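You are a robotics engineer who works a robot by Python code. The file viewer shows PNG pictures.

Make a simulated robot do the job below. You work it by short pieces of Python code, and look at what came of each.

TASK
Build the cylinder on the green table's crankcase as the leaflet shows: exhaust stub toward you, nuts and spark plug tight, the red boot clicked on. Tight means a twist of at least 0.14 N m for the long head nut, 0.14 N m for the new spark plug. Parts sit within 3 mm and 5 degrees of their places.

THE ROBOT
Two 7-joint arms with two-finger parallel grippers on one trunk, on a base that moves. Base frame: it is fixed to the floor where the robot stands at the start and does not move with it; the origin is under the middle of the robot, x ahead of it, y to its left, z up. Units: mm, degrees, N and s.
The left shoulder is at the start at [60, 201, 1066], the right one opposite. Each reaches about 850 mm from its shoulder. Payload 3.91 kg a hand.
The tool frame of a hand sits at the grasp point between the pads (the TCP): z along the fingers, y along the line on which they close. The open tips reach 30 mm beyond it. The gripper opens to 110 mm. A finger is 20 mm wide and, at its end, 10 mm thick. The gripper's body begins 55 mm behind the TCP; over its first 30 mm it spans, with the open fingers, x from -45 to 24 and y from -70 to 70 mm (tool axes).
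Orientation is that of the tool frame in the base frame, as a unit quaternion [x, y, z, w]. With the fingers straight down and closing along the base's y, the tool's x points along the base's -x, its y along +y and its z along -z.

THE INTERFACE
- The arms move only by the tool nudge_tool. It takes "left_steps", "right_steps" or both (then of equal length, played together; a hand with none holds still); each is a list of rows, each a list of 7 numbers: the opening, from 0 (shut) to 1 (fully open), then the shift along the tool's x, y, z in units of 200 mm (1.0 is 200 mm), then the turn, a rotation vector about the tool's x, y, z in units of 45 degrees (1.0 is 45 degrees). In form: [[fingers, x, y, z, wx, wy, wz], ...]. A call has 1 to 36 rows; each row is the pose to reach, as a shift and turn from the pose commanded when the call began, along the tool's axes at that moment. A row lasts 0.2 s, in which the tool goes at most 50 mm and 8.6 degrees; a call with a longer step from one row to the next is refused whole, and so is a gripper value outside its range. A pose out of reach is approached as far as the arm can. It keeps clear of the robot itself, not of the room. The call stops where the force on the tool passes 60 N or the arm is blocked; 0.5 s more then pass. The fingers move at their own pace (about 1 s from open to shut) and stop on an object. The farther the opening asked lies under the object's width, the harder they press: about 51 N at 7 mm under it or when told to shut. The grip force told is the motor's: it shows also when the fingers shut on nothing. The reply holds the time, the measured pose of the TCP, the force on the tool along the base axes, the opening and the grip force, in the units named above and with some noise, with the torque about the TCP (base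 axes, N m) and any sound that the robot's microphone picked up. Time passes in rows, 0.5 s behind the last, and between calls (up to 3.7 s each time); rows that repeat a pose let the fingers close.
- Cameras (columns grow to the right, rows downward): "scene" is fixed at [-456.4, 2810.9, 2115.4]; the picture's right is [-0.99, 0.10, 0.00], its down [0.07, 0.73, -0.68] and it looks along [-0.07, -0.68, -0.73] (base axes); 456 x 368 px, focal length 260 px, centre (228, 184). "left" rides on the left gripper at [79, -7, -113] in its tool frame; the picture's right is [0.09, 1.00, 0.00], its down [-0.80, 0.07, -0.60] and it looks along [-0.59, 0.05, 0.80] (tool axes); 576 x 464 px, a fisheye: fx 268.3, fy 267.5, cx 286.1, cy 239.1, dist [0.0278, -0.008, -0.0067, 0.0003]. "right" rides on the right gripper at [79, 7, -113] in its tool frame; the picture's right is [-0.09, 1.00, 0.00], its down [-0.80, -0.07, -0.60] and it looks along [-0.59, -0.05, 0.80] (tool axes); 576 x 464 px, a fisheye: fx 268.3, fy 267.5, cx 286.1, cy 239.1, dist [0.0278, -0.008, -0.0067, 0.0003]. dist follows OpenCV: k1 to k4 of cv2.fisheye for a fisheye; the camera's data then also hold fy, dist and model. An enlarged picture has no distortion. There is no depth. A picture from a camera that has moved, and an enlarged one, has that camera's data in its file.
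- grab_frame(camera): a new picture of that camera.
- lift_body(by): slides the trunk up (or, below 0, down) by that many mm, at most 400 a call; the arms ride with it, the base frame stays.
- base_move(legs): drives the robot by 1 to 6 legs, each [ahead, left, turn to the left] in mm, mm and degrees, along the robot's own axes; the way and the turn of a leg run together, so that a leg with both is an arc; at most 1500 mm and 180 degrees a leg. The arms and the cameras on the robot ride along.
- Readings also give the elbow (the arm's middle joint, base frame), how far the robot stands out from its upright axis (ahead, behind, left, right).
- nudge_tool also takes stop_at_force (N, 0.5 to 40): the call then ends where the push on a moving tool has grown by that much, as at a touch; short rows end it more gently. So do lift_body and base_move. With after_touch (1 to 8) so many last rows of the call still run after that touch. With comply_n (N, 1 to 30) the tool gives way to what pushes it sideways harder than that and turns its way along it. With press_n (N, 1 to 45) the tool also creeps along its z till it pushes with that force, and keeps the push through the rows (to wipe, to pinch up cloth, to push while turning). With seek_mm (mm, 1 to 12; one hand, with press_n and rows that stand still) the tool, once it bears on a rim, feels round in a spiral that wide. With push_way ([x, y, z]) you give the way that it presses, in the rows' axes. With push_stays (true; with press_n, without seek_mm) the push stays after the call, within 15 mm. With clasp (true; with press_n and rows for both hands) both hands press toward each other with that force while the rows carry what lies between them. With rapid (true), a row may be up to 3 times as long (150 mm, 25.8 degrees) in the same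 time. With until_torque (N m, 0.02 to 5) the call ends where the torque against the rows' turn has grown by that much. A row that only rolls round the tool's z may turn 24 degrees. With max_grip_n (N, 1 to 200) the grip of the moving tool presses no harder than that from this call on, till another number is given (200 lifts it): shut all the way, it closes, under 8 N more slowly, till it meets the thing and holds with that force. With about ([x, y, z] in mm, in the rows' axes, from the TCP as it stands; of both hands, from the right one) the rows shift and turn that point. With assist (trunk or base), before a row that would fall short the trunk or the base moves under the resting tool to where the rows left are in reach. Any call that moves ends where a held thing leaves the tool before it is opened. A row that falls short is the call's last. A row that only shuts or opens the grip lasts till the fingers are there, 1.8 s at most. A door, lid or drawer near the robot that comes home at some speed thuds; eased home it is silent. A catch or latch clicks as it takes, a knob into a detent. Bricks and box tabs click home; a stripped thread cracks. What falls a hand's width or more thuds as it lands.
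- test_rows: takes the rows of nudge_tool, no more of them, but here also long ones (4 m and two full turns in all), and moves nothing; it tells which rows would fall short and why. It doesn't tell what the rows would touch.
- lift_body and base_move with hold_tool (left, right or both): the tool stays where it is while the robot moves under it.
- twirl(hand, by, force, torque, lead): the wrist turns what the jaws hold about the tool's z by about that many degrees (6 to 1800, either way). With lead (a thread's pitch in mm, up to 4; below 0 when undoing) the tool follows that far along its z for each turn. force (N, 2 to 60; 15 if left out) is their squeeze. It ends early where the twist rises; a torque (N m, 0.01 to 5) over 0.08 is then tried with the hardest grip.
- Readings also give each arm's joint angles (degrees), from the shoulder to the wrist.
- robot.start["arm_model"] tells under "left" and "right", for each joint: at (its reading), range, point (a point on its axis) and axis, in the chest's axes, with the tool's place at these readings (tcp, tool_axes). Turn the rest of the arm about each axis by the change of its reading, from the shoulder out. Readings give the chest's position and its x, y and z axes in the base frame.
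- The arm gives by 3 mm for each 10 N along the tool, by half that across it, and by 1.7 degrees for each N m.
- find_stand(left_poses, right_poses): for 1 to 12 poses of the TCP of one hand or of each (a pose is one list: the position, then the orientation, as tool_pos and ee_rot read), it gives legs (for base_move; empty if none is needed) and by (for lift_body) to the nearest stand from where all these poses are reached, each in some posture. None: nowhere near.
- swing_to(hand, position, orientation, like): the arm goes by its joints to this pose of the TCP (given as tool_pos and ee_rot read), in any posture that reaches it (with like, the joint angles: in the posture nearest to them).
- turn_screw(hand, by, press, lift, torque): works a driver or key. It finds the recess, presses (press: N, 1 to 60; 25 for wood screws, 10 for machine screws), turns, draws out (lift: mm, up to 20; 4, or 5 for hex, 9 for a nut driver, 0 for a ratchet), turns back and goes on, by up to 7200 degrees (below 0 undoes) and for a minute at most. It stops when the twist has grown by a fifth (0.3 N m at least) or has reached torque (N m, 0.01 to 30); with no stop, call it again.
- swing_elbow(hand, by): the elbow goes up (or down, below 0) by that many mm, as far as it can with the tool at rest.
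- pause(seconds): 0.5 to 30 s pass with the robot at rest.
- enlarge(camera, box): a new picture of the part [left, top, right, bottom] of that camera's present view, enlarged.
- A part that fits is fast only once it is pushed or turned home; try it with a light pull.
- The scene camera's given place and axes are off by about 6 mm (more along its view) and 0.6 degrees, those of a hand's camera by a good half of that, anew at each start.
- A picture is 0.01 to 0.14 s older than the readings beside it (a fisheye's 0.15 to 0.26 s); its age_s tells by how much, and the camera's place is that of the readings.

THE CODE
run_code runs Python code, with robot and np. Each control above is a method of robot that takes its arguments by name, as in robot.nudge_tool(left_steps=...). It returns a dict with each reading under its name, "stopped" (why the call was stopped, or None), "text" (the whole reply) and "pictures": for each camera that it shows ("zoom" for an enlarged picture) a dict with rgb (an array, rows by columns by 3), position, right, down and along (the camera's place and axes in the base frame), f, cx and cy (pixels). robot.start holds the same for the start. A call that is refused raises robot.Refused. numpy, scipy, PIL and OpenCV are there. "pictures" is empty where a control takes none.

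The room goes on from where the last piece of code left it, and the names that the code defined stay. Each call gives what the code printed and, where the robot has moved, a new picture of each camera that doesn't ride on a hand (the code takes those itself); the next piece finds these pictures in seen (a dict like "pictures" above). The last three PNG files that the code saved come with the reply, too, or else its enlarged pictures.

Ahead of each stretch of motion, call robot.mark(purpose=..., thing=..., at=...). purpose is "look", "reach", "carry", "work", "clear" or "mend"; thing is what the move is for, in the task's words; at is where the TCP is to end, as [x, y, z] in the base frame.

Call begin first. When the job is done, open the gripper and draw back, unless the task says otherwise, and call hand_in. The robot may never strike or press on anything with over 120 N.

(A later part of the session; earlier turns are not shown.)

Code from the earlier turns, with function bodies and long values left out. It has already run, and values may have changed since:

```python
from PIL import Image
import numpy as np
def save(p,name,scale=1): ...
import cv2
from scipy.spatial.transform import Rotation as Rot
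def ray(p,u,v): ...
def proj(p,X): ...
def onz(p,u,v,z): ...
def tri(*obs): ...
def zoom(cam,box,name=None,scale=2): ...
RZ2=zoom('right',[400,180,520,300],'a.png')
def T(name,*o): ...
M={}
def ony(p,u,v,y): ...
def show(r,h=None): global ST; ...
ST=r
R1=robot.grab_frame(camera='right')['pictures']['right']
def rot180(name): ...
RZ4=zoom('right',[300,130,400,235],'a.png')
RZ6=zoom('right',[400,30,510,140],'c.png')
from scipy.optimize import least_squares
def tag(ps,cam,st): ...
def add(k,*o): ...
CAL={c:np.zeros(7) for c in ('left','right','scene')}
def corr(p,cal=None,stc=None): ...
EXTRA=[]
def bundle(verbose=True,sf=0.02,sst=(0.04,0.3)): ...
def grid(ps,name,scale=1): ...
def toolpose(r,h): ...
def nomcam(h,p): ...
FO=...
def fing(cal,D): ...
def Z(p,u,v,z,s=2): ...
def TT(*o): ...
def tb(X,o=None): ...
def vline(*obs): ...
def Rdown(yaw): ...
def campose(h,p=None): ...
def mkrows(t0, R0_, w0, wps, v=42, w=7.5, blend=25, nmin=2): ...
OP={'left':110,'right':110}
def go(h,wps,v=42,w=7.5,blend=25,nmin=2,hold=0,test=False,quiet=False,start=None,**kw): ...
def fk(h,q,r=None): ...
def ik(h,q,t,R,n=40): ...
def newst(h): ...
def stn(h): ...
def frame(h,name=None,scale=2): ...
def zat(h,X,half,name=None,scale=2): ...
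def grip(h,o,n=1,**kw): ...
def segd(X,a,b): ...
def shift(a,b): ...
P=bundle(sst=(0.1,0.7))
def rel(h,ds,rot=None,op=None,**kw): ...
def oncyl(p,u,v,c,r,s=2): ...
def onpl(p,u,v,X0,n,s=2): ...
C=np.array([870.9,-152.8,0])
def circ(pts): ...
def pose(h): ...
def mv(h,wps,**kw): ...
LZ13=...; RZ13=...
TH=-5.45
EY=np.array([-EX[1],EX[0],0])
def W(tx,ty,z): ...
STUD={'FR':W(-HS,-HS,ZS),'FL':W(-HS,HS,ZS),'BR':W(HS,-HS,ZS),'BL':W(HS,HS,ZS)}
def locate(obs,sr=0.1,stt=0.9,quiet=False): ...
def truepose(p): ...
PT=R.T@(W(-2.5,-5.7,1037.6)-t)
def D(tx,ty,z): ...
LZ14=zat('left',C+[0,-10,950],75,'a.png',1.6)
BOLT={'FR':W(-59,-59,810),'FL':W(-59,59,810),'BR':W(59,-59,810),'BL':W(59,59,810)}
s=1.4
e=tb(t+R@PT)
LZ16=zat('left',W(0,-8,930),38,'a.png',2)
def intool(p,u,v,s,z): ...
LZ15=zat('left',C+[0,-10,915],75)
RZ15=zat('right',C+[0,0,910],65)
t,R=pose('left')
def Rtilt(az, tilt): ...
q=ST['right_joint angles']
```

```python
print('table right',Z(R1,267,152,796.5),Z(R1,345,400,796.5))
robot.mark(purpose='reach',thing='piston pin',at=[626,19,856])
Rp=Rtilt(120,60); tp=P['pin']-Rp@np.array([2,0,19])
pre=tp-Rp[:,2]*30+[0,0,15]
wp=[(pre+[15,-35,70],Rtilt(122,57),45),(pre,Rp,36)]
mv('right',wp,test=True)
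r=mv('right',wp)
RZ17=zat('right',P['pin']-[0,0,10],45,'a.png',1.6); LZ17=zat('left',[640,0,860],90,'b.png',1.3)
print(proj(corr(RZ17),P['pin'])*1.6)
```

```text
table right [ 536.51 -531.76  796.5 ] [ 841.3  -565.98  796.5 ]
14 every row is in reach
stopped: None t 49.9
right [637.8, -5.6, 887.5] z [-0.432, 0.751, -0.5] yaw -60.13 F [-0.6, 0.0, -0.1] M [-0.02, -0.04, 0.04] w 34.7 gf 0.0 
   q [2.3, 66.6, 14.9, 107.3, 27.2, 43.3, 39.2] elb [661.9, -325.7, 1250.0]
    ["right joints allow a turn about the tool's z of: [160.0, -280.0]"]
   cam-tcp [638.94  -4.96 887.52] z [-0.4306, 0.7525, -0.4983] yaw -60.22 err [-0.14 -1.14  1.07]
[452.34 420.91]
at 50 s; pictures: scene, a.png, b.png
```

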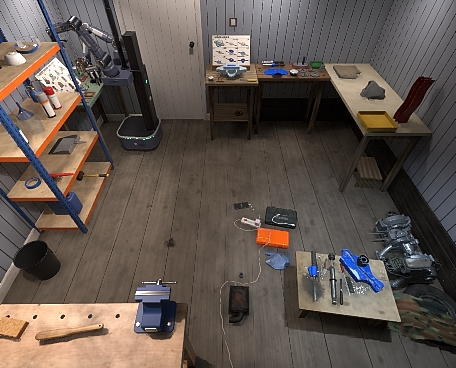

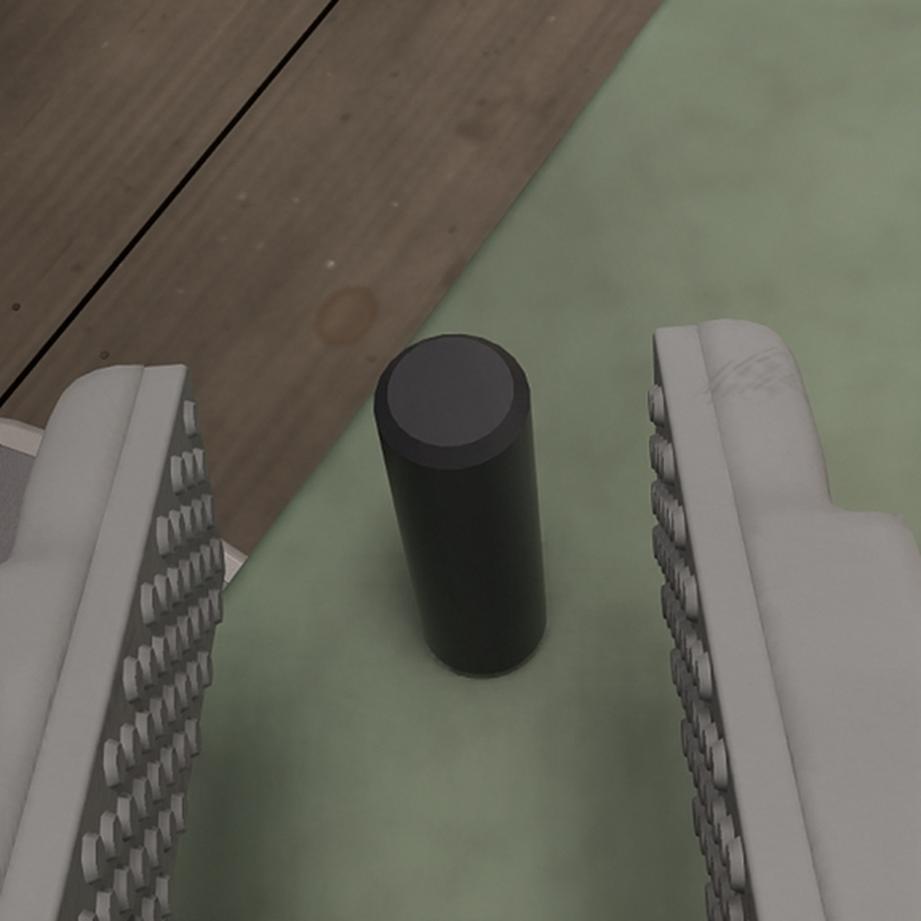

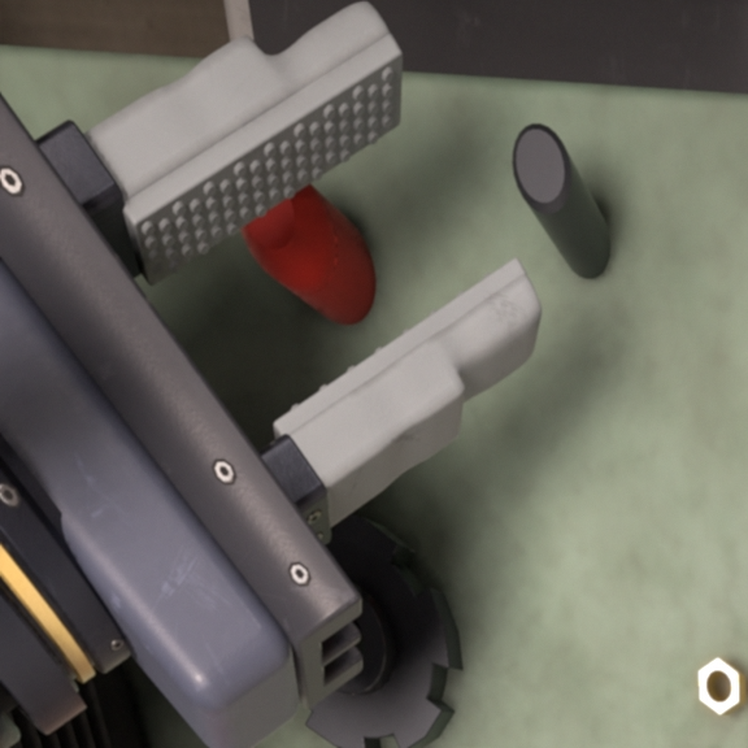

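```python
s=1.6
print('corners',intool(RZ17,186,365,s,29.7),intool(RZ17,657,328,s,29.7))
print('pin',TT((RZ17,451,391,s),(LZ17,540,164,1.3)),Z(RZ17,451,391,848.6,s),Z(LZ17,540,164,848.6,1.3))
print('dia',np.linalg.norm(Z(RZ17,375,405,846.5,s)-Z(RZ17,531,398,846.5,s)),np.linalg.norm(Z(RZ17,388,393,848.6,s)-Z(RZ17,514,388,848.6,s)))
t,R=campose('right')
a=TT((RZ17,186,365,s),(LZ17,402,54,1.3)); b=TT((RZ17,657,328,s),(LZ17,517,260,1.3)); print(a,b,R.T@(a[0]-t),R.T@(b[0]-t))
print('pin in tool',R.T@(Z(RZ17,451,391,848.6,s)-t))
```

```text
corners [ 10.82 -18.22  29.7 ] [10.96 18.16 29.7 ]
pin (array([617.4,  34.3, 853.3]), [0.1, 0.1]) [615.69  36.73 848.6 ] [616.08  33.43 848.6 ]
dia 15.150374331741366 12.113389364623758
(array([608.3,  12.7, 882.8]), [0.3, 0.3]) (array([640. ,  30.7, 882.8]), [0.6, 0.6]) [ 11.13 -17.83  28.83] [11.06 18.63 28.73]
pin in tool [-9.96  0.52 60.78]
at 50 s; pictures: none, as the robot has not moved
```

```python
FO2=[(h,p,s_,55.05,n,f_) for h,p,s_,n,f_ in FO]+[('right',RZ17,-1,17.35,(186/1.6,365/1.6),None),('right',RZ17,1,17.35,(657/1.6,328/1.6),None),('left',LZ16,-1,28.4,(201/2,492/2),None),('left',LZ16,1,28.4,(944/2,549/2),None)]
def mkfing(d,pr=False):
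    def fing(cal,D_):
        A=[];B=[]
        for h,p,s_,w,n,f_ in FO2:
            q=corr(nomcam(h,p),cal[h],np.zeros(6)); A.append(np.r_[onz(q,*n,29.7)[:2]-[0,s_*(w+d)]])
            if f_: B.append(onz(q,*f_,29.7)[:2]-[0,s_*(w+d)])
        A=np.array(A);B=np.array(B); a=A[:,0].mean(); b=B[:,0].mean()
        if pr: print(A.T,B.T)
        return np.r_[(A-[a,0]).ravel()/0.12,(B-[b,0]).ravel()/0.15,(a+b)/2/0.4]
    return fing
for d in (0.15,0.6,0.9,1.2):
    g=mkfing(d)
    def f(x):
        cal={'left':np.r_[CAL['left'][:3],x[:3],0],'right':np.r_[CAL['right'][:3],x[3:],0]}; return g(cal,None)
    o=least_squares(f,np.zeros(6)); print(d,o.cost,o.x)
```

```text
0.15 41.74473395666307 [ 1.86 -1.31 -2.6   1.65 -4.17  5.81]
0.6 15.760608750179422 [ 1.88 -1.13 -4.12  1.67 -4.01  4.37]
0.9 8.078487137356122 [ 1.89 -1.01 -5.13  1.68 -3.91  3.41]
1.2 8.108868344375916 [ 1.9  -0.88 -6.15  1.69 -3.8   2.45]
at 50 s; pictures: none, as the robot has not moved
```

```python
EXTRA[:]=[mkfing(1.0)]
s=1.6
add('sBR',(LZ13,260,184,s),(LZ14,265,418,s),(LZ15 if False else LZ14,265,418,s)); M['sBR'].pop()
add('sFR',(LZ13,692,222,s),(LZ14,696,444,s),(RZ13,159,241,s)); add('sFL',(RZ13,649,171,s)); add('sBR',(RZ13,170,636,s)); add('bolt2',(LZ14,660,186,s))
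add('cy4',(LZ14,899,365,s)); add('bolt4',(LZ14,301,160,s),(RZ4,251,783,2))
add('pin',(RZ17,451,391,s),(LZ17,540,164,1.3)); add('nutC',(LZ17,719,686,1.3))
P=bundle(sst=(0.08,0.9),verbose=False); mkfing(1.0,True)(CAL,None)
for k,v in P.items(): print(k,v,end='; ')
print(); print((P['sFL']+P['sBR'])/2,np.linalg.norm(P['sFL']-P['sFR']),np.linalg.norm(P['sBR']-P['sFR']))
zp=P['pin'][2]
print('dia',np.linalg.norm(Z(RZ17,375,405,zp-2,s)-Z(RZ17,531,398,zp-2,s)),'table',TT((RZ2,1078,311,2),(RZ6,948,525,2)))
t,R=truepose(RZ17); print('pin in tool',R.T@(P['pin']-t),t,pose('right')[0])
```

```text
rms 0.4128062386865745
left [ 0.01  0.15  0.24  1.66 -1.16 -5.49  0.  ] +- [0.08 0.07 0.04 0.24 0.36 0.26 0.02]
right [ 0.54  0.09 -0.15  1.53 -3.83  3.11 -0.  ] +- [0.09 0.08 0.05 0.24 0.38 0.27 0.02]
scene [-0.09  0.21  0.    0.56  1.2   1.16 -0.  ] +- [0.11 0.12 0.12 4.06 4.19 6.05 0.02]
[[ 9.69  9.44  9.42  9.54  9.65  9.77  9.65  9.56]
 [-0.02 -0.05  0.08  0.09 -0.13  0.06  0.05 -0.08]] [[-9.73 -9.7  -9.71 -9.77]
 [-0.05  0.17 -0.03 -0.15]]
or1 [629.65 190.3  810.15]; or2 [636.35 261.39 810.  ]; or3 [700.19 183.68 810.3 ]; or4 [706.99 254.69 810.24]; gr1 [640.22 302.02 810.52]; gr2 [647.02 373.14 810.29]; gr3 [710.98 295.37 810.42]; gr4 [717.68 366.23 810.54]; nutA [761.65   4.55 823.43]; nutB [787.4   42.26 823.45]; nutC [723.55  61.09 823.17]; nutD [ 706.14 -427.01  823.43]; plug [ 608.22 -170.27  870.9 ]; cy1 [ 670.22 -228.22  884.38]; cy2 [ 679.72 -157.85  884.26]; cy3 [ 740.28 -237.7   884.74]; cy4 [ 750.01 -167.45  884.49]; knob [ 597.77 -312.43  816.5 ]; shaft [ 752.41 -342.6   866.44]; boot [618.67 -41.52 843.66]; pin [617.44  33.85 850.39]; bolt [817.9  -88.39 812.37]; bolt2 [ 806.67 -205.74  811.92]; hd1 [737.47 110.85 814.05]; hd2 [744.34 181.48 813.86]; hd3 [807.98 103.94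 814.25]; hd4 [815.08 174.73 813.75]; hdc [776.12 142.9  826.11]; sFR [ 832.4  -185.04  975.44]; sFL [ 839.14 -114.39  975.43]; sBR [ 903.12 -191.69  975.24]; t1 [ 907.04 -183.13  995.  ]; t2 [ 836.22 -176.86  994.7 ]; t3 [ 842.54 -105.86  994.43]; bolt4 [ 924.13 -216.83  810.93]; 
[ 871.13 -153.04  975.33] 70.96765629113403 71.02821765383186
dia 15.009014450260635 table (array([625.8, 426.8, 799.1]), [0.1, 0.1])
pin in tool [-9.37  0.73 57.37] [639.19  -5.62 887.11] [638.37  -5.28 887.51]
at 50 s; pictures: none, as the robot has not moved
```

```python
C=np.array([871.1,-153.0,0]); HS=35.5; ZS=975.3; ZT=799.5
STUD={'FR':W(-HS,-HS,ZS),'FL':W(-HS,HS,ZS),'BR':W(HS,-HS,ZS),'BL':W(HS,HS,ZS)}
BOLT={'FR':W(-59,-59,811.9),'FL':W(-59,59,811.9),'BR':W(59,-59,811.9),'BL':W(59,59,811.9)}
r=rel('right',[R@np.array([-11.4,0.7,38.4])],op=24,v=14)
RZ18=zat('right',P['pin']-[0,0,10],30); LZ18=zat('left',P['pin'],30); SZ6=zat('scene',P['pin'],60); grid([RZ18,LZ18],'a.png',1.4); save(SZ6,'b.png',1.5)
t,R=pose('right'); print(R.T@(P['pin']-t))
```

```text
stopped: None t 51.3
right [623.6, 20.5, 858.6] z [-0.433, 0.751, -0.499] yaw -59.96 F [-0.1, 1.2, 0.6] M [0.01, -0.01, 0.0] w 25.3 gf 0.0 
   q [1.3, 72.9, 15.9, 106.6, 28.3, 37.5, 37.0] elb [677.0, -313.1, 1215.5]
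    ["right joints allow a turn about the tool's z of: [160.0, -280.0]"]
   cam-tcp [624.32  20.28 857.96] z [-0.4302, 0.7522, -0.499] yaw -60.14 err [-1.52  0.93 -0.54]
[ 0.6   1.04 16.87]
at 51 s; pictures: scene, a.png, b.png
```

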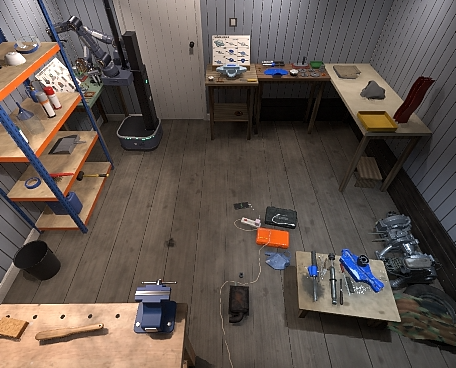

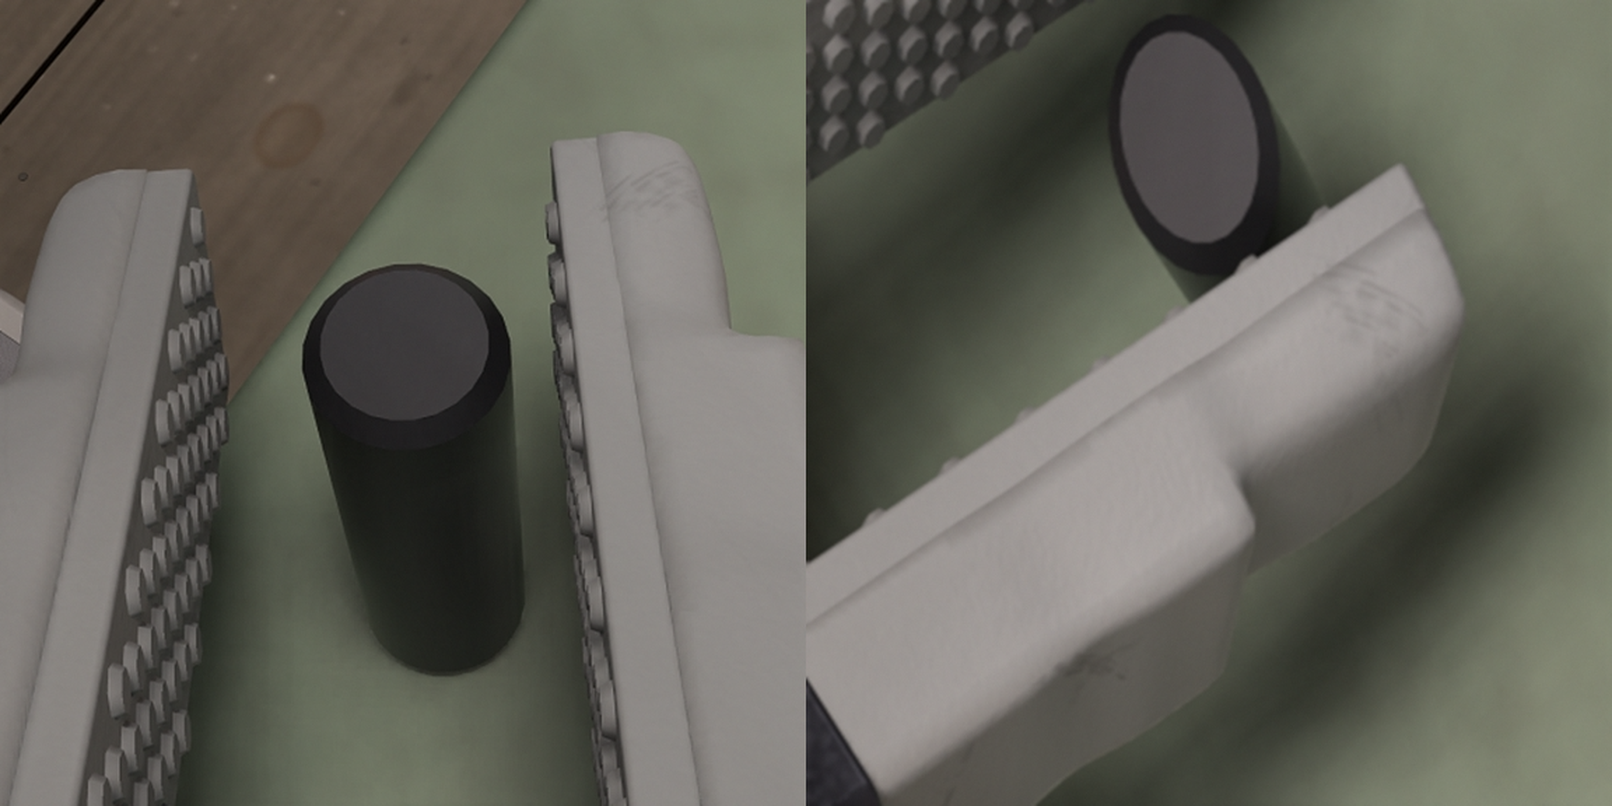

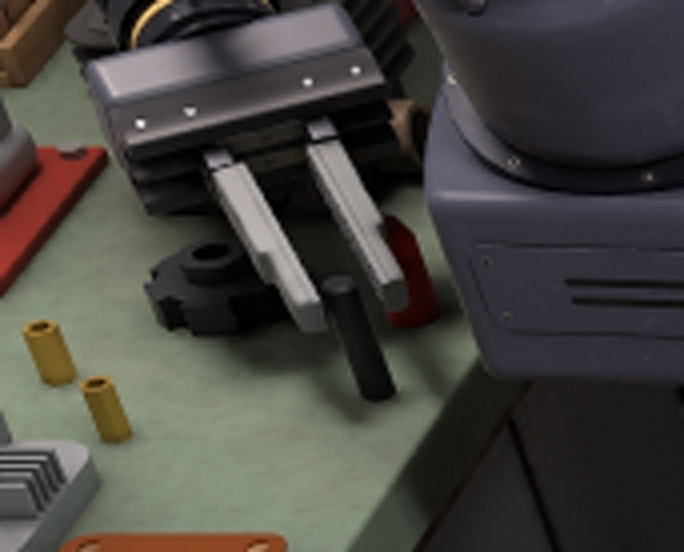

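```python
d=list(np.array([-2.2,0.9,-0.6])/200)
r=robot.nudge_tool(right_steps=[[24/110]+d+[0,0,0],[0.0]+d+[0,0,0],[0.0]+d+[0,0,0],[0.0]+d+[0,0,0],[0.0]+d+[0,0,0]],max_grip_n=35); OP['right']=0; show(r,'right'); newst('right'); newst('left')
RZ19=zat('right',P['pin']-[0,0,15],34); LZ19=zat('left',P['pin']-[0,0,15],34); grid([RZ19,LZ19],'a.png',1.4)
t,R=pose('right'); print(R.T@(P['pin']-t),R.T@[0,0,-1])
```

```text
stopped: None t 53.2
right [626.0, 19.6, 857.5] z [-0.435, 0.748, -0.501] yaw -59.81 F [-0.4, -0.3, 1.2] M [0.01, 0.05, -0.02] w 13.8 gf 30.3 
   q [1.3, 73.2, 15.6, 106.0, 28.2, 38.0, 37.2] elb [680.7, -311.1, 1217.3]
    ["right joints allow a turn about the tool's z of: [160.0, -280.0]"]
[ 2.15 -0.05 17.84] [-0.87  0.    0.5 ]
at 53 s; pictures: scene, a.png
```

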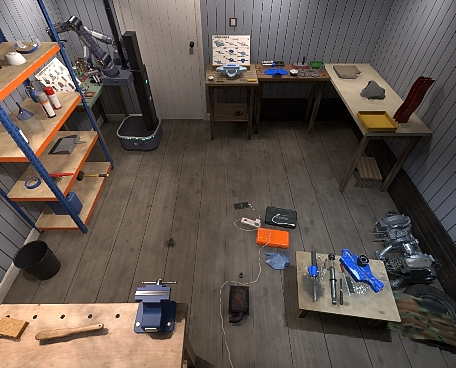

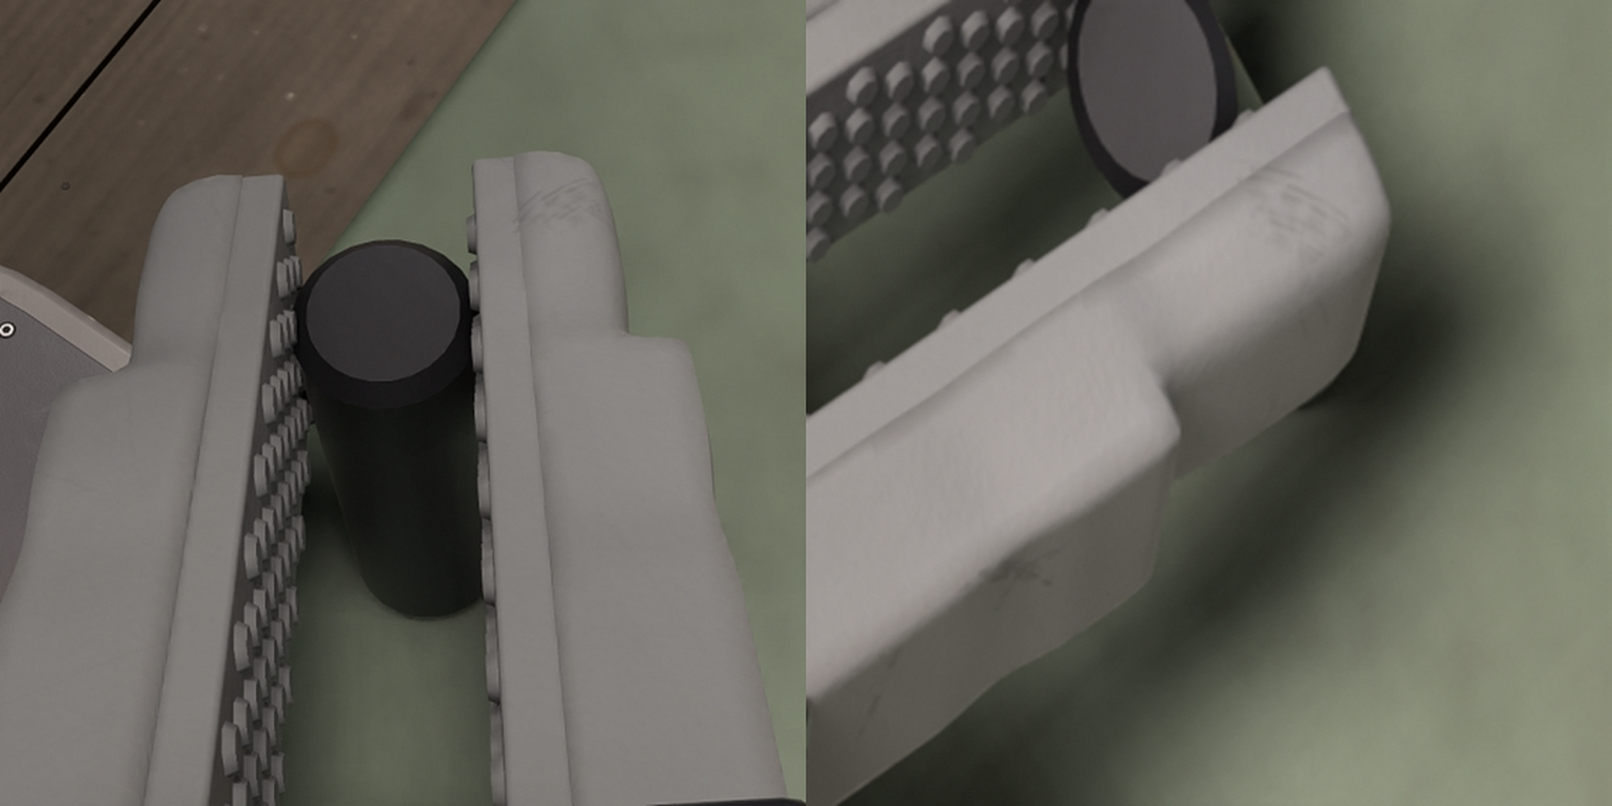

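```python
U=np.array([-0.866,0,0.5]); E=ony(corr(nomcam('right',RZ19)),383/1.4,313/1.4,0); print('E by y=0',E)
E=intool(RZ19,383,313,1.4,17.8); print(E)
Ri=Rtilt(270+TH,-30); ti=W(0,-93,897)-Ri@E; print(ti)
t,R=pose('right')
wpP=[(t+[0,0,60],Rtilt(125,57),None),([780,-230,1010],Rtilt(250,-25),None),(ti+[0,0,60],Ri,None),(ti,Ri,None)]
def sim(h,wps,pts,**kw):
    t0,R0_=pose(h); rows,ps=mkrows(t0,R0_,OP[h],wps,**kw); q=ST[h+'_joint angles']
    for row,p in zip(rows,ps):
        R=R0_@Rot.from_rotvec(np.radians(np.array(row[4:])*45)).as_matrix(); q,j=ik(h,q,p,R,n=4)
        print(p.round().astype(int),[(p+R@x).round().astype(int).tolist() for x in pts],'elb',j[3].round().astype(int),q.round().astype(int))
sim('right',wpP,[E+51*U,np.array([90,7,-113])])
mv('right',wpP,test=True);
```

```text
E by y=0 [ 5.04  0.   14.84]
[ 3.23 -0.21 17.8 ]
[ 861.48 -251.64  914.03]
[626  20 872] [[617, 33, 814], [658, -21, 1007]] elb [ 677 -305 1232] [  0  71  15 106  28  40  39]
[626  19 901] [[618, 31, 843], [658, -17, 1038]] elb [ 666 -296 1265] [ -4  66  15 108  27  43  42]
[631  11 921] [[625, 23, 862], [657, -22, 1059]] elb [ 655 -293 1289] [ -6  62  15 107  24  46  42]
[639  -2 925] [[638, 10, 867], [656, -34, 1065]] elb [ 649 -294 1298] [ -6  60  14 106  20  48  39]
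[647 -15 930] [[650, -3, 872], [654, -48, 1071]] elb [ 643 -296 1307] [ -6  58  14 105  16  50  36]
[655 -28 935] [[662, -15, 877], [653, -63, 1076]] elb [ 637 -299 1315] [ -6  56  14 105  12  52  32]
[663 -41 940] [[674, -26, 883], [652, -78, 1079]] elb [ 630 -303 1322] [ -6  54  14 104   9  53  28]
[671 -54 945] [[685, -38, 889], [651, -94, 1082]] elb [ 623 -307 1330] [ -5  52  14 103   5  54  24]
[680 -67 950] [[697, -49, 896], [651, -111, 1085]] elb [ 616 -312 1336] [ -5  51  15 103   2  55  19]
[688 -81 955] [[708, -59, 903], [652, -129, 1086]] elb [ 609 -318 1342] [ -4  49  15 103  -1  55  14]
[696 -94 959] [[718, -70, 910], [653, -147, 1087]] elb [ 601 -324 1348] [ -3  47  16 103  -4  55   9]
[ 704 -107  964] [[728, -80, 917], [655, -166, 1087]] elb [ 592 -330 1353] [ -2  45  17 103  -7  55   4]
[ 712 -120  969] [[738, -91, 924], [658, -185, 1087]] elb [ 584 -338 1358] [  0  43  18 104 -10  54  -2]
[ 720 -133  974] [[747, -101, 932], [662, -204, 1086]] elb [ 575 -345 1362] [  2  42  19 104 -13  53  -8]
[ 728 -146  979] [[756, -111, 939], [667, -224, 1085]] elb [ 566 -353 1365] [  4  40  20 104 -15  52 -14]
[ 736 -159  984] [[764, -121, 947], [674, -244, 1083]] elb [ 556 -362 1367] [  6  39  22 105 -17  51 -20]
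[ 744 -172  989] [[772, -131, 955], [682, -264, 1081]] elb [ 547 -371 1369] [  9  37  23 105 -18  49 -27]
[ 752 -185  993] [[779, -142, 963], [690, -284, 1079]] elb [ 538 -381 1369] [ 13  36  25 105 -20  48 -35]
[ 761 -199  998] [[785, -152, 970], [700, -303, 1078]] elb [ 528 -391 1368] [ 16  35  28 105 -20  46 -43]
[ 769 -212 1003] [[791, -163, 978], [712, -323, 1076]] elb [ 519 -402 1366] [ 20  35  30 105 -21  45 -51]
[ 778 -225 1007] [[798, -174, 985], [725, -342, 1074]] elb [ 512 -413 1362] [ 25  34  33 104 -21  44 -60]
[ 802 -236 1000] [[818, -182, 980], [759, -360, 1062]] elb [ 527 -427 1339] [ 27  39  35  98 -21  47 -69]
[ 838 -245  984] [[848, -190, 966], [809, -376, 1040]] elb [ 558 -437 1300] [ 27  48  37  87 -22  54 -77]
[ 860 -251  958] [[866, -194, 941], [840, -384, 1011]] elb [ 581 -439 1267] [ 27  55  37  79 -23  57 -83]
[ 861 -252  928] [[867, -195, 911], [842, -385, 981]] elb [ 589 -441 1250] [ 27  58  35  79 -25  55 -84]
[ 861 -252  914] [[867, -195, 897], [842, -385, 967]] elb [ 593 -442 1241] [ 28  60  35  78 -25  53 -85]
26 every row is in reach
at 53 s; pictures: scene
```

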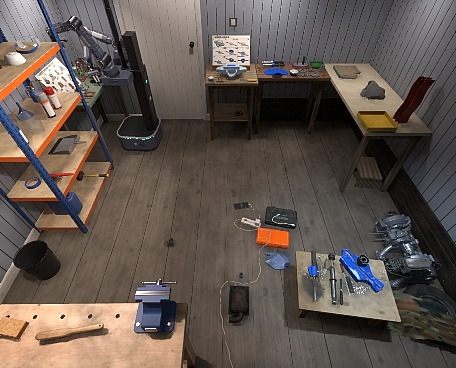

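```python
wpP=[(t+[0,0,60],Rtilt(125,57),None),([785,-268,1005],Rtilt(250,-25),None),(ti+[-3,-18,50],Ri,None),(ti,Ri,None)]
robot.mark(purpose='carry',thing='piston pin',at=list(map(float,ti.round())))
r=mv('right',wpP)
RZ20=zat('right',W(0,-45,900),55,'a.png',2); LZ20=zat('left',W(0,-45,900),70,'b.png',1.6)
```

```text
stopped: None t 58.9
right [862.8, -252.4, 914.4] z [0.055, 0.498, -0.866] yaw 84.21 F [0.4, -0.9, -0.6] M [-0.03, 0.03, 0.0] w 13.8 gf 31.1 
   q [27.3, 59.0, 34.2, 79.1, -24.2, 52.6, -85.1] elb [591.3, -443.1, 1245.3]
    ["right joints allow a turn about the tool's z of: [300.0, -100.0]"]
   cam-tcp [ 863.47 -251.28  914.94] z [0.0558, 0.4987, -0.865] yaw 84.15 err [1.99 0.35 0.91]
at 59 s; pictures: scene, a.png, b.png
```

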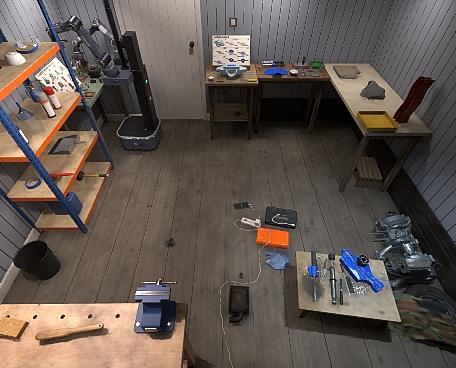

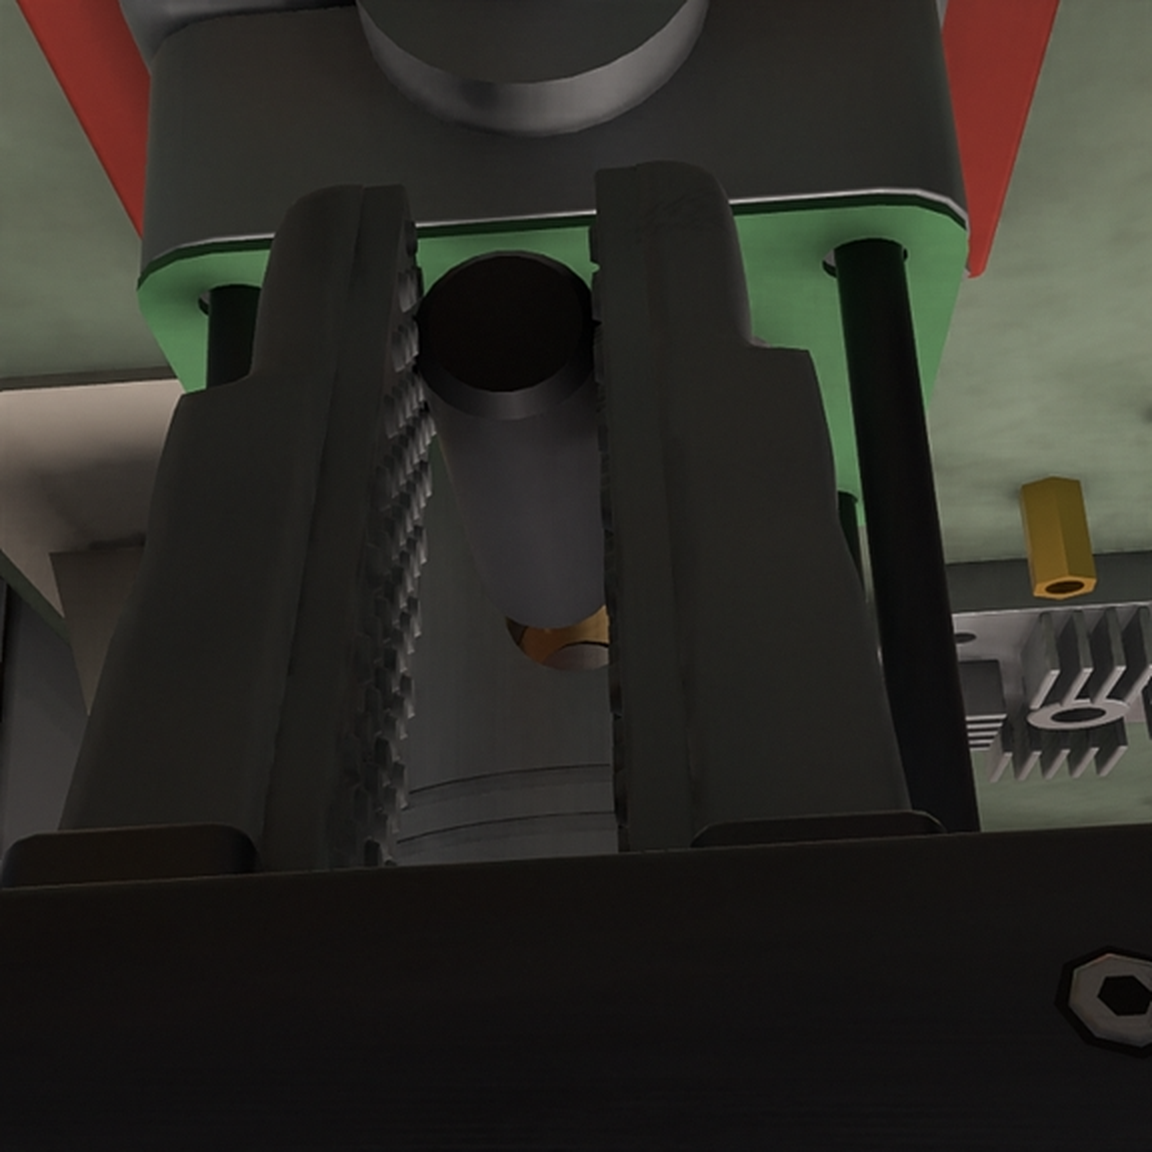

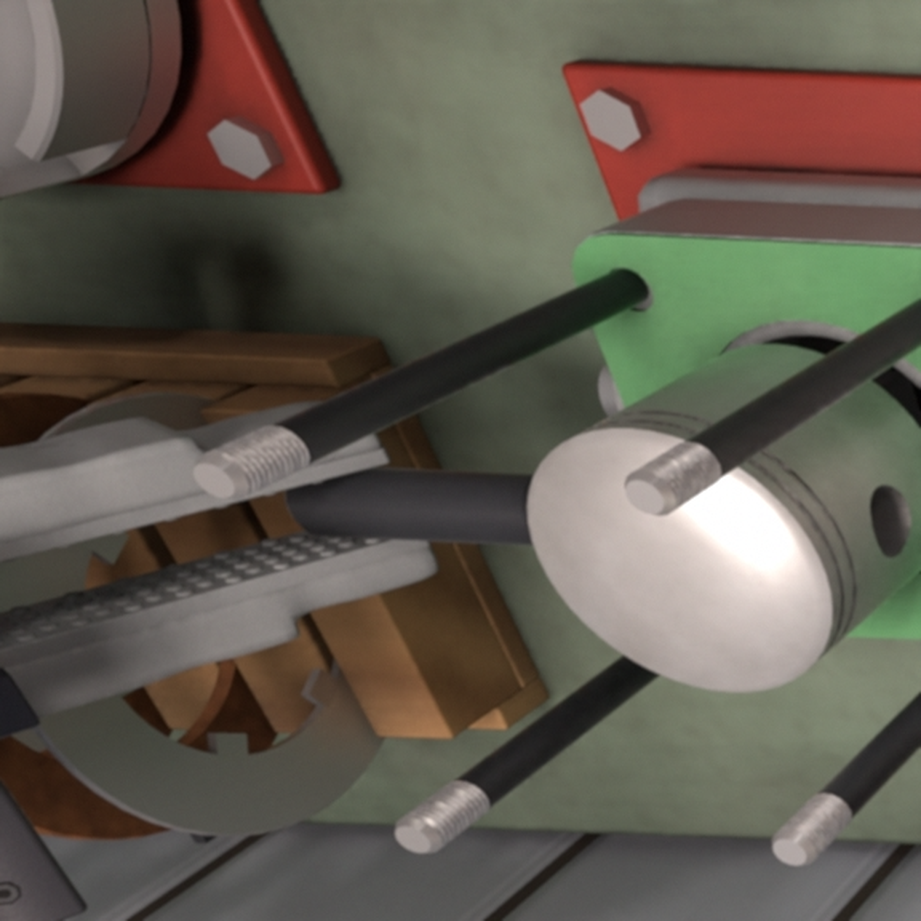

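```python
def overlay(p,curves,name,scale=2,gain=1.0):
    im=np.asarray(Image.fromarray(np.asarray(p['rgb']).astype(np.uint8)).resize((int(p['rgb'].shape[1]*scale),int(p['rgb'].shape[0]*scale)),Image.LANCZOS)).astype(float)
    im=np.clip(im*gain,0,255).astype(np.uint8).copy(); cols=[(255,0,0),(0,255,255),(255,255,0),(0,255,0),(255,0,255)]
    for i,cv in enumerate(curves):
        for u,v in np.atleast_2d(proj(corr(p),np.array(cv))*scale):
            if abs(u)<5000 and abs(v)<5000: cv2.circle(im,(int(round(u)),int(round(v))),1,cols[i%5],-1)
    if name: Image.fromarray(im).save(name)
    return im
def ring(c,n,r,k=48):
    n=np.array(n,float); n/=np.linalg.norm(n); a=np.cross(n,[0.3,0.5,0.8]); a/=np.linalg.norm(a); b=np.cross(n,a); th=np.linspace(0,2*np.pi,k,endpoint=False)
    return np.array(c)+r*(np.outer(np.cos(th),a)+np.outer(np.sin(th),b))
def hole(tx,z,side=-1,r=7.7,ty=0):
    th=np.linspace(0,2*np.pi,48,endpoint=False); return np.array([W(tx+r*np.cos(a),ty+side*np.sqrt(28.7**2-(r*np.cos(a))**2),z+r*np.sin(a)) for a in th])
RZ21=zat('right',W(0,-35,899),20)
t,R=truepose(RZ21); Ew=t+R@E; Uw=R@U; print('rear',tb(Ew),'front',tb(Ew+51*Uw))
overlay(RZ21,[ring(Ew+49*Uw,Uw,7.35),hole(0,897.5),ring(W(0,-7.8,897.5),EY,8.2)],'a.png',2,2.0)
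s=1.6
locate([(LZ20,215,480,s,STUD['FR']),(LZ20,647,496,s,STUD['FL']),(LZ20,416,836,s,STUD['BR']),(LZ20,792,849,s,STUD['BL']),(LZ20,610,120,s,BOLT['FR'])])
c,r_,e=circ([Z(LZ20,u,v,925.5,s) for u,v in [(528,515),(833,610),(735,691),(615,428),(590,633),(810,663)]]); print('piston',tb(np.r_[c,0]),r_,e)
print('left hole',tb(onpl(LZ20,890,521,W(0,28,0),EY,s)))
print('pin axis',[tb(Z(LZ20,u,v,897.5,s)) for u,v in [(400,468),(400,539),(525,475),(525,545)]])
print('fingers',tb(Z(LZ20,387,460,(t+R@[-9.7,7.9,29.7])[2],s)),tb(t+R@[-9.7,7.9,29.7]))
```

```text
rear [  2.08 -92.43 897.92] front [  2.44 -41.43 898.02]
locate L22 [-0.03 -0.02 -0.03  0.29  0.52 -0.42] res [ 1.3 -0.7 -0.  -0.3 -0.5  0.8 -0.3  0.5 -0.6 -0.2]
piston [ 0.47 -0.48  0.  ] 28.508098852132967 [-0.42  0.42 -0.31  0.05  0.62 -0.37]
left hole [  1.01  28.   897.62]
pin axis [array([ -6.66, -72.28, 897.5 ]), array([  9.56, -79.81, 897.5 ]), array([ -6.18, -46.45, 897.5 ]), array([  9.86, -53.26, 897.5 ])]
fingers [ -6.94 -77.23 894.07] [ -5.89 -75.21 894.07]
at 59 s; pictures: a.png
```

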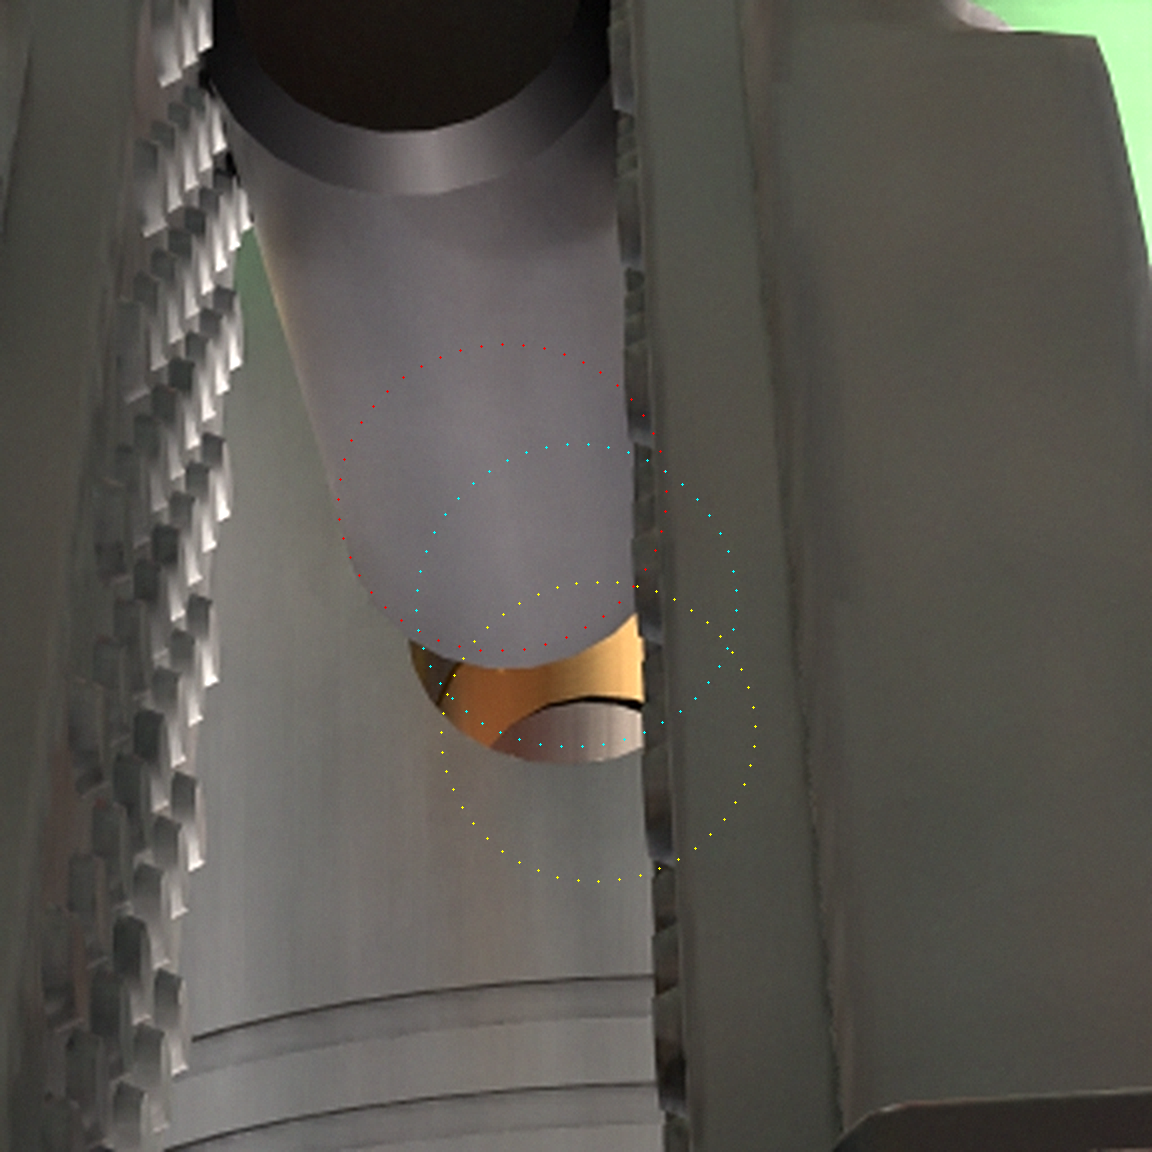

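```python
robot.mark(purpose='work',thing='piston pin',at=list(map(float,(ti+D(0,47,0)).round())))
r=rel('right',[D(-2.0,6,-0.7),D(-2.0,10,-0.7)],rot=[0,0,0.3],v=5,blend=2)
def pinview():
    global RZ21
    RZ21=zat('right',W(0,-30,899),20)
    t,R=truepose(RZ21); Ew=t+R@E; Uw=R@U; print('rear',tb(Ew),'front',tb(Ew+51*Uw))
    overlay(RZ21,[ring(Ew+49*Uw,Uw,7.35),hole(0,897.5),ring(W(0,-7.8,897.5),EY,8.2)],'a.png',1.6,2.0)
pinview()
```

```text
stopped: None t 60.2
right [861.0, -241.9, 914.0] z [0.047, 0.498, -0.866] yaw 84.85 F [-0.4, 0.0, -1.3] M [-0.03, 0.04, 0.0] w 13.8 gf 31.1 
   q [26.4, 59.1, 34.0, 80.0, -24.4, 51.8, -84.4] elb [595.2, -436.1, 1244.6]
    ["right joints allow a turn about the tool's z of: [300.0, -110.0]"]
   cam-tcp [ 861.27 -241.49  913.81] z [0.0488, 0.4993, -0.865] yaw 84.68 err [-1.16 -0.36 -0.43]
rear [ -1.14 -82.89 896.79] front [ -1.25 -31.89 896.89]
at 60 s; pictures: scene, a.png
```

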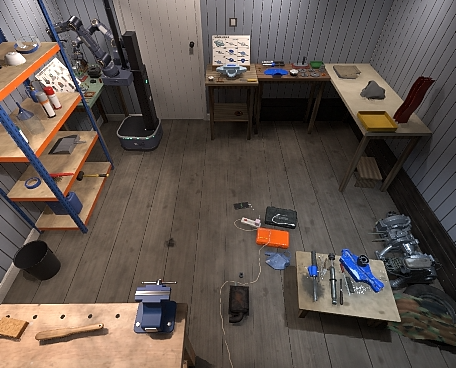

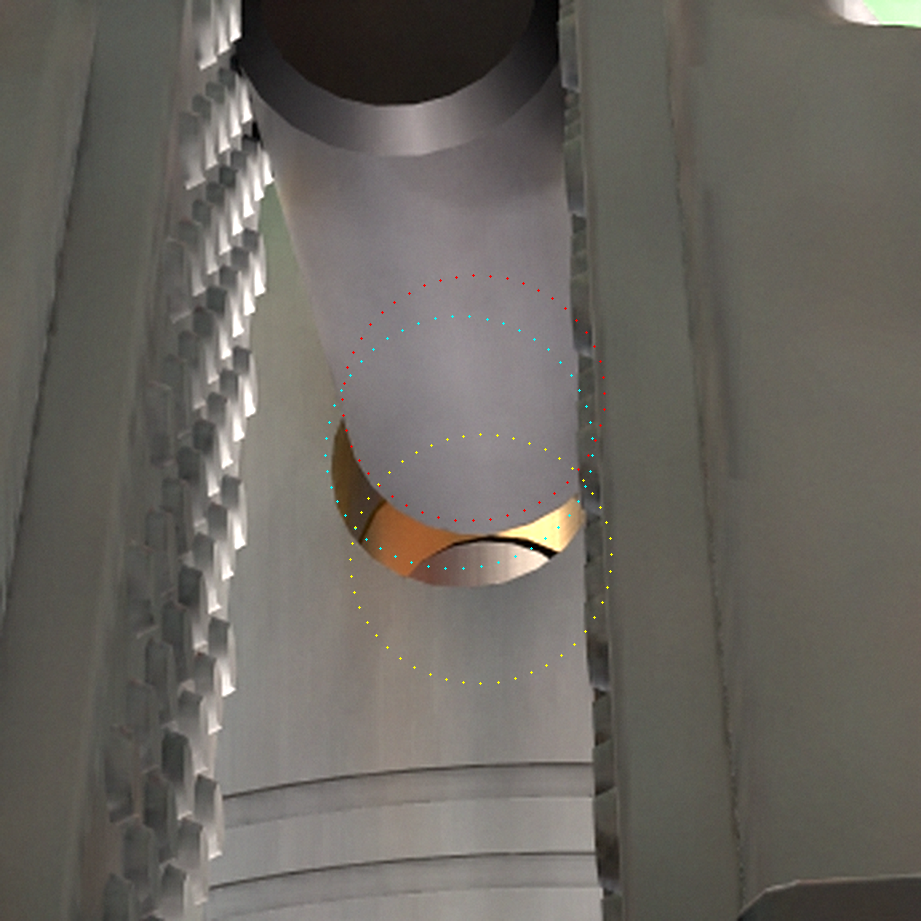

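```python
r=rel('right',[D(0.4,3,0.4),D(0.4,36,0.4)],v=3,blend=1,stop_at_force=6)
pinview(); LZ22=zat('left',W(0,-20,900),60,'b.png',1.3)
```

```text
stopped: stopped in row 13 (right hand): the force on the tool changed by as much as was asked; the commanded pose now lies on the row's line, as far along as the tool got t 63.4
right [863.4, -216.8, 913.5] z [0.052, 0.495, -0.867] yaw 84.34 F [1.0, -0.5, -0.1] M [-0.03, -0.04, -0.02] w 13.8 gf 31.1 
   q [24.0, 59.6, 34.3, 81.1, -25.8, 49.8, -80.4] elb [602.0, -426.8, 1244.5]
    ["right joints allow a turn about the tool's z of: [300.0, -110.0]", "stopped in row 13 (right hand): the force on the tool changed by as much as was asked; the commanded pose now lies on the row's line, as far along as the tool got"]
   cam-tcp [ 863.55 -216.28  914.1 ] z [0.0512, 0.4949, -0.8674] yaw 84.34 err [ -1.54 -10.59  -0.1 ]
rear [ -1.23 -57.66 897.06] front [ -1.05  -6.66 896.91]
at 63 s; pictures: scene, a.png, b.png
```

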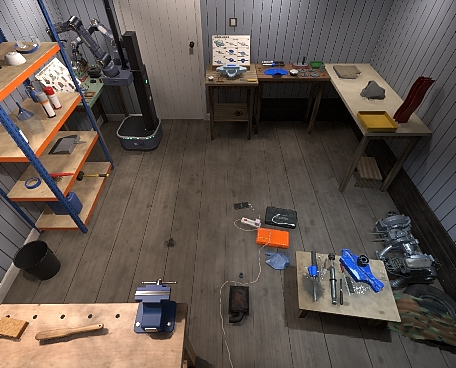

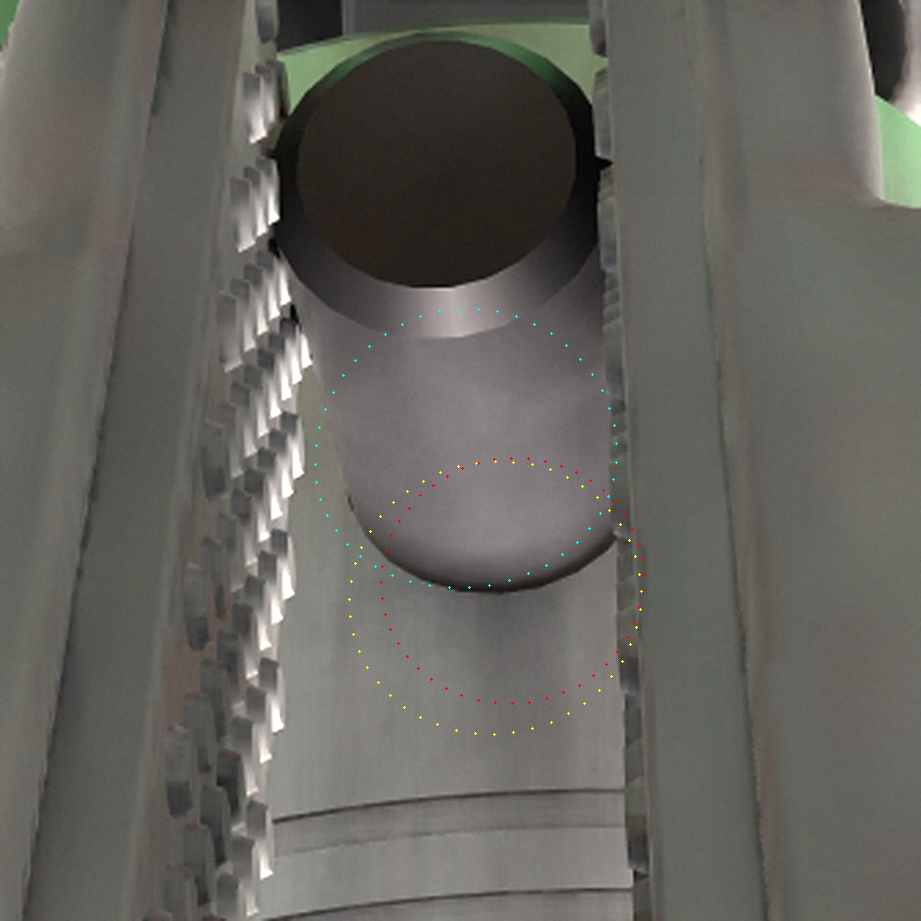

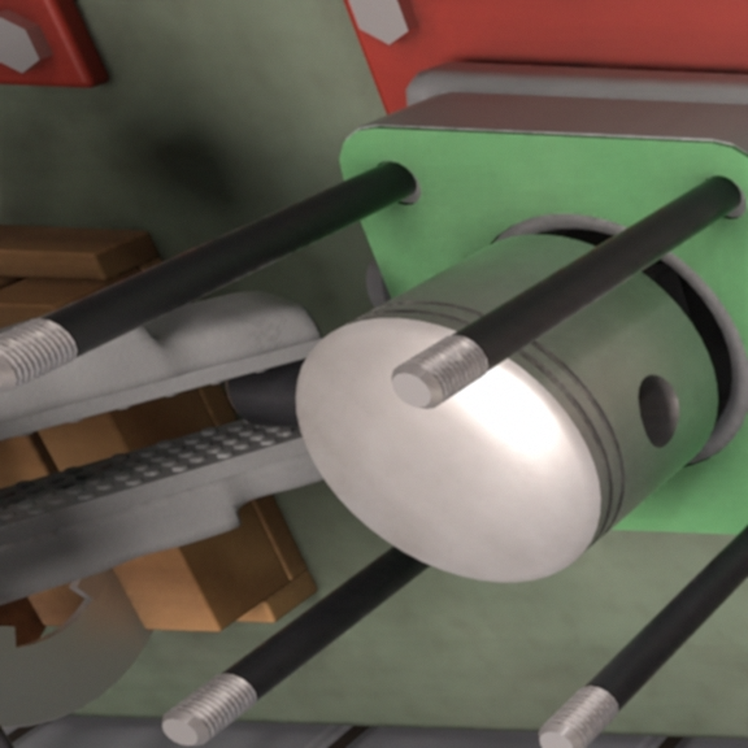

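```python
r=rel('right',[D(0.8,1,0.1),D(0.8,10.8,0.1)],v=2,blend=0.5,stop_at_force=8)
pinview()
```

```text
stopped: None t 65.3
right [865.2, -206.2, 914.7] z [0.049, 0.495, -0.867] yaw 84.89 F [1.1, -0.3, -0.4] M [-0.02, 0.02, 0.0] w 13.8 gf 31.2 
   q [22.6, 60.0, 34.1, 81.0, -25.9, 49.6, -79.5] elb [605.2, -420.8, 1248.2]
    ["right joints allow a turn about the tool's z of: [300.0, -110.0]"]
   cam-tcp [ 865.07 -206.2   915.  ] z [0.0481, 0.4945, -0.8679] yaw 84.77 err [-0.3  -0.59  0.79]
rear [ -0.71 -47.49 897.95] front [ -0.9    3.51 897.76]
at 65 s; pictures: scene, a.png
```

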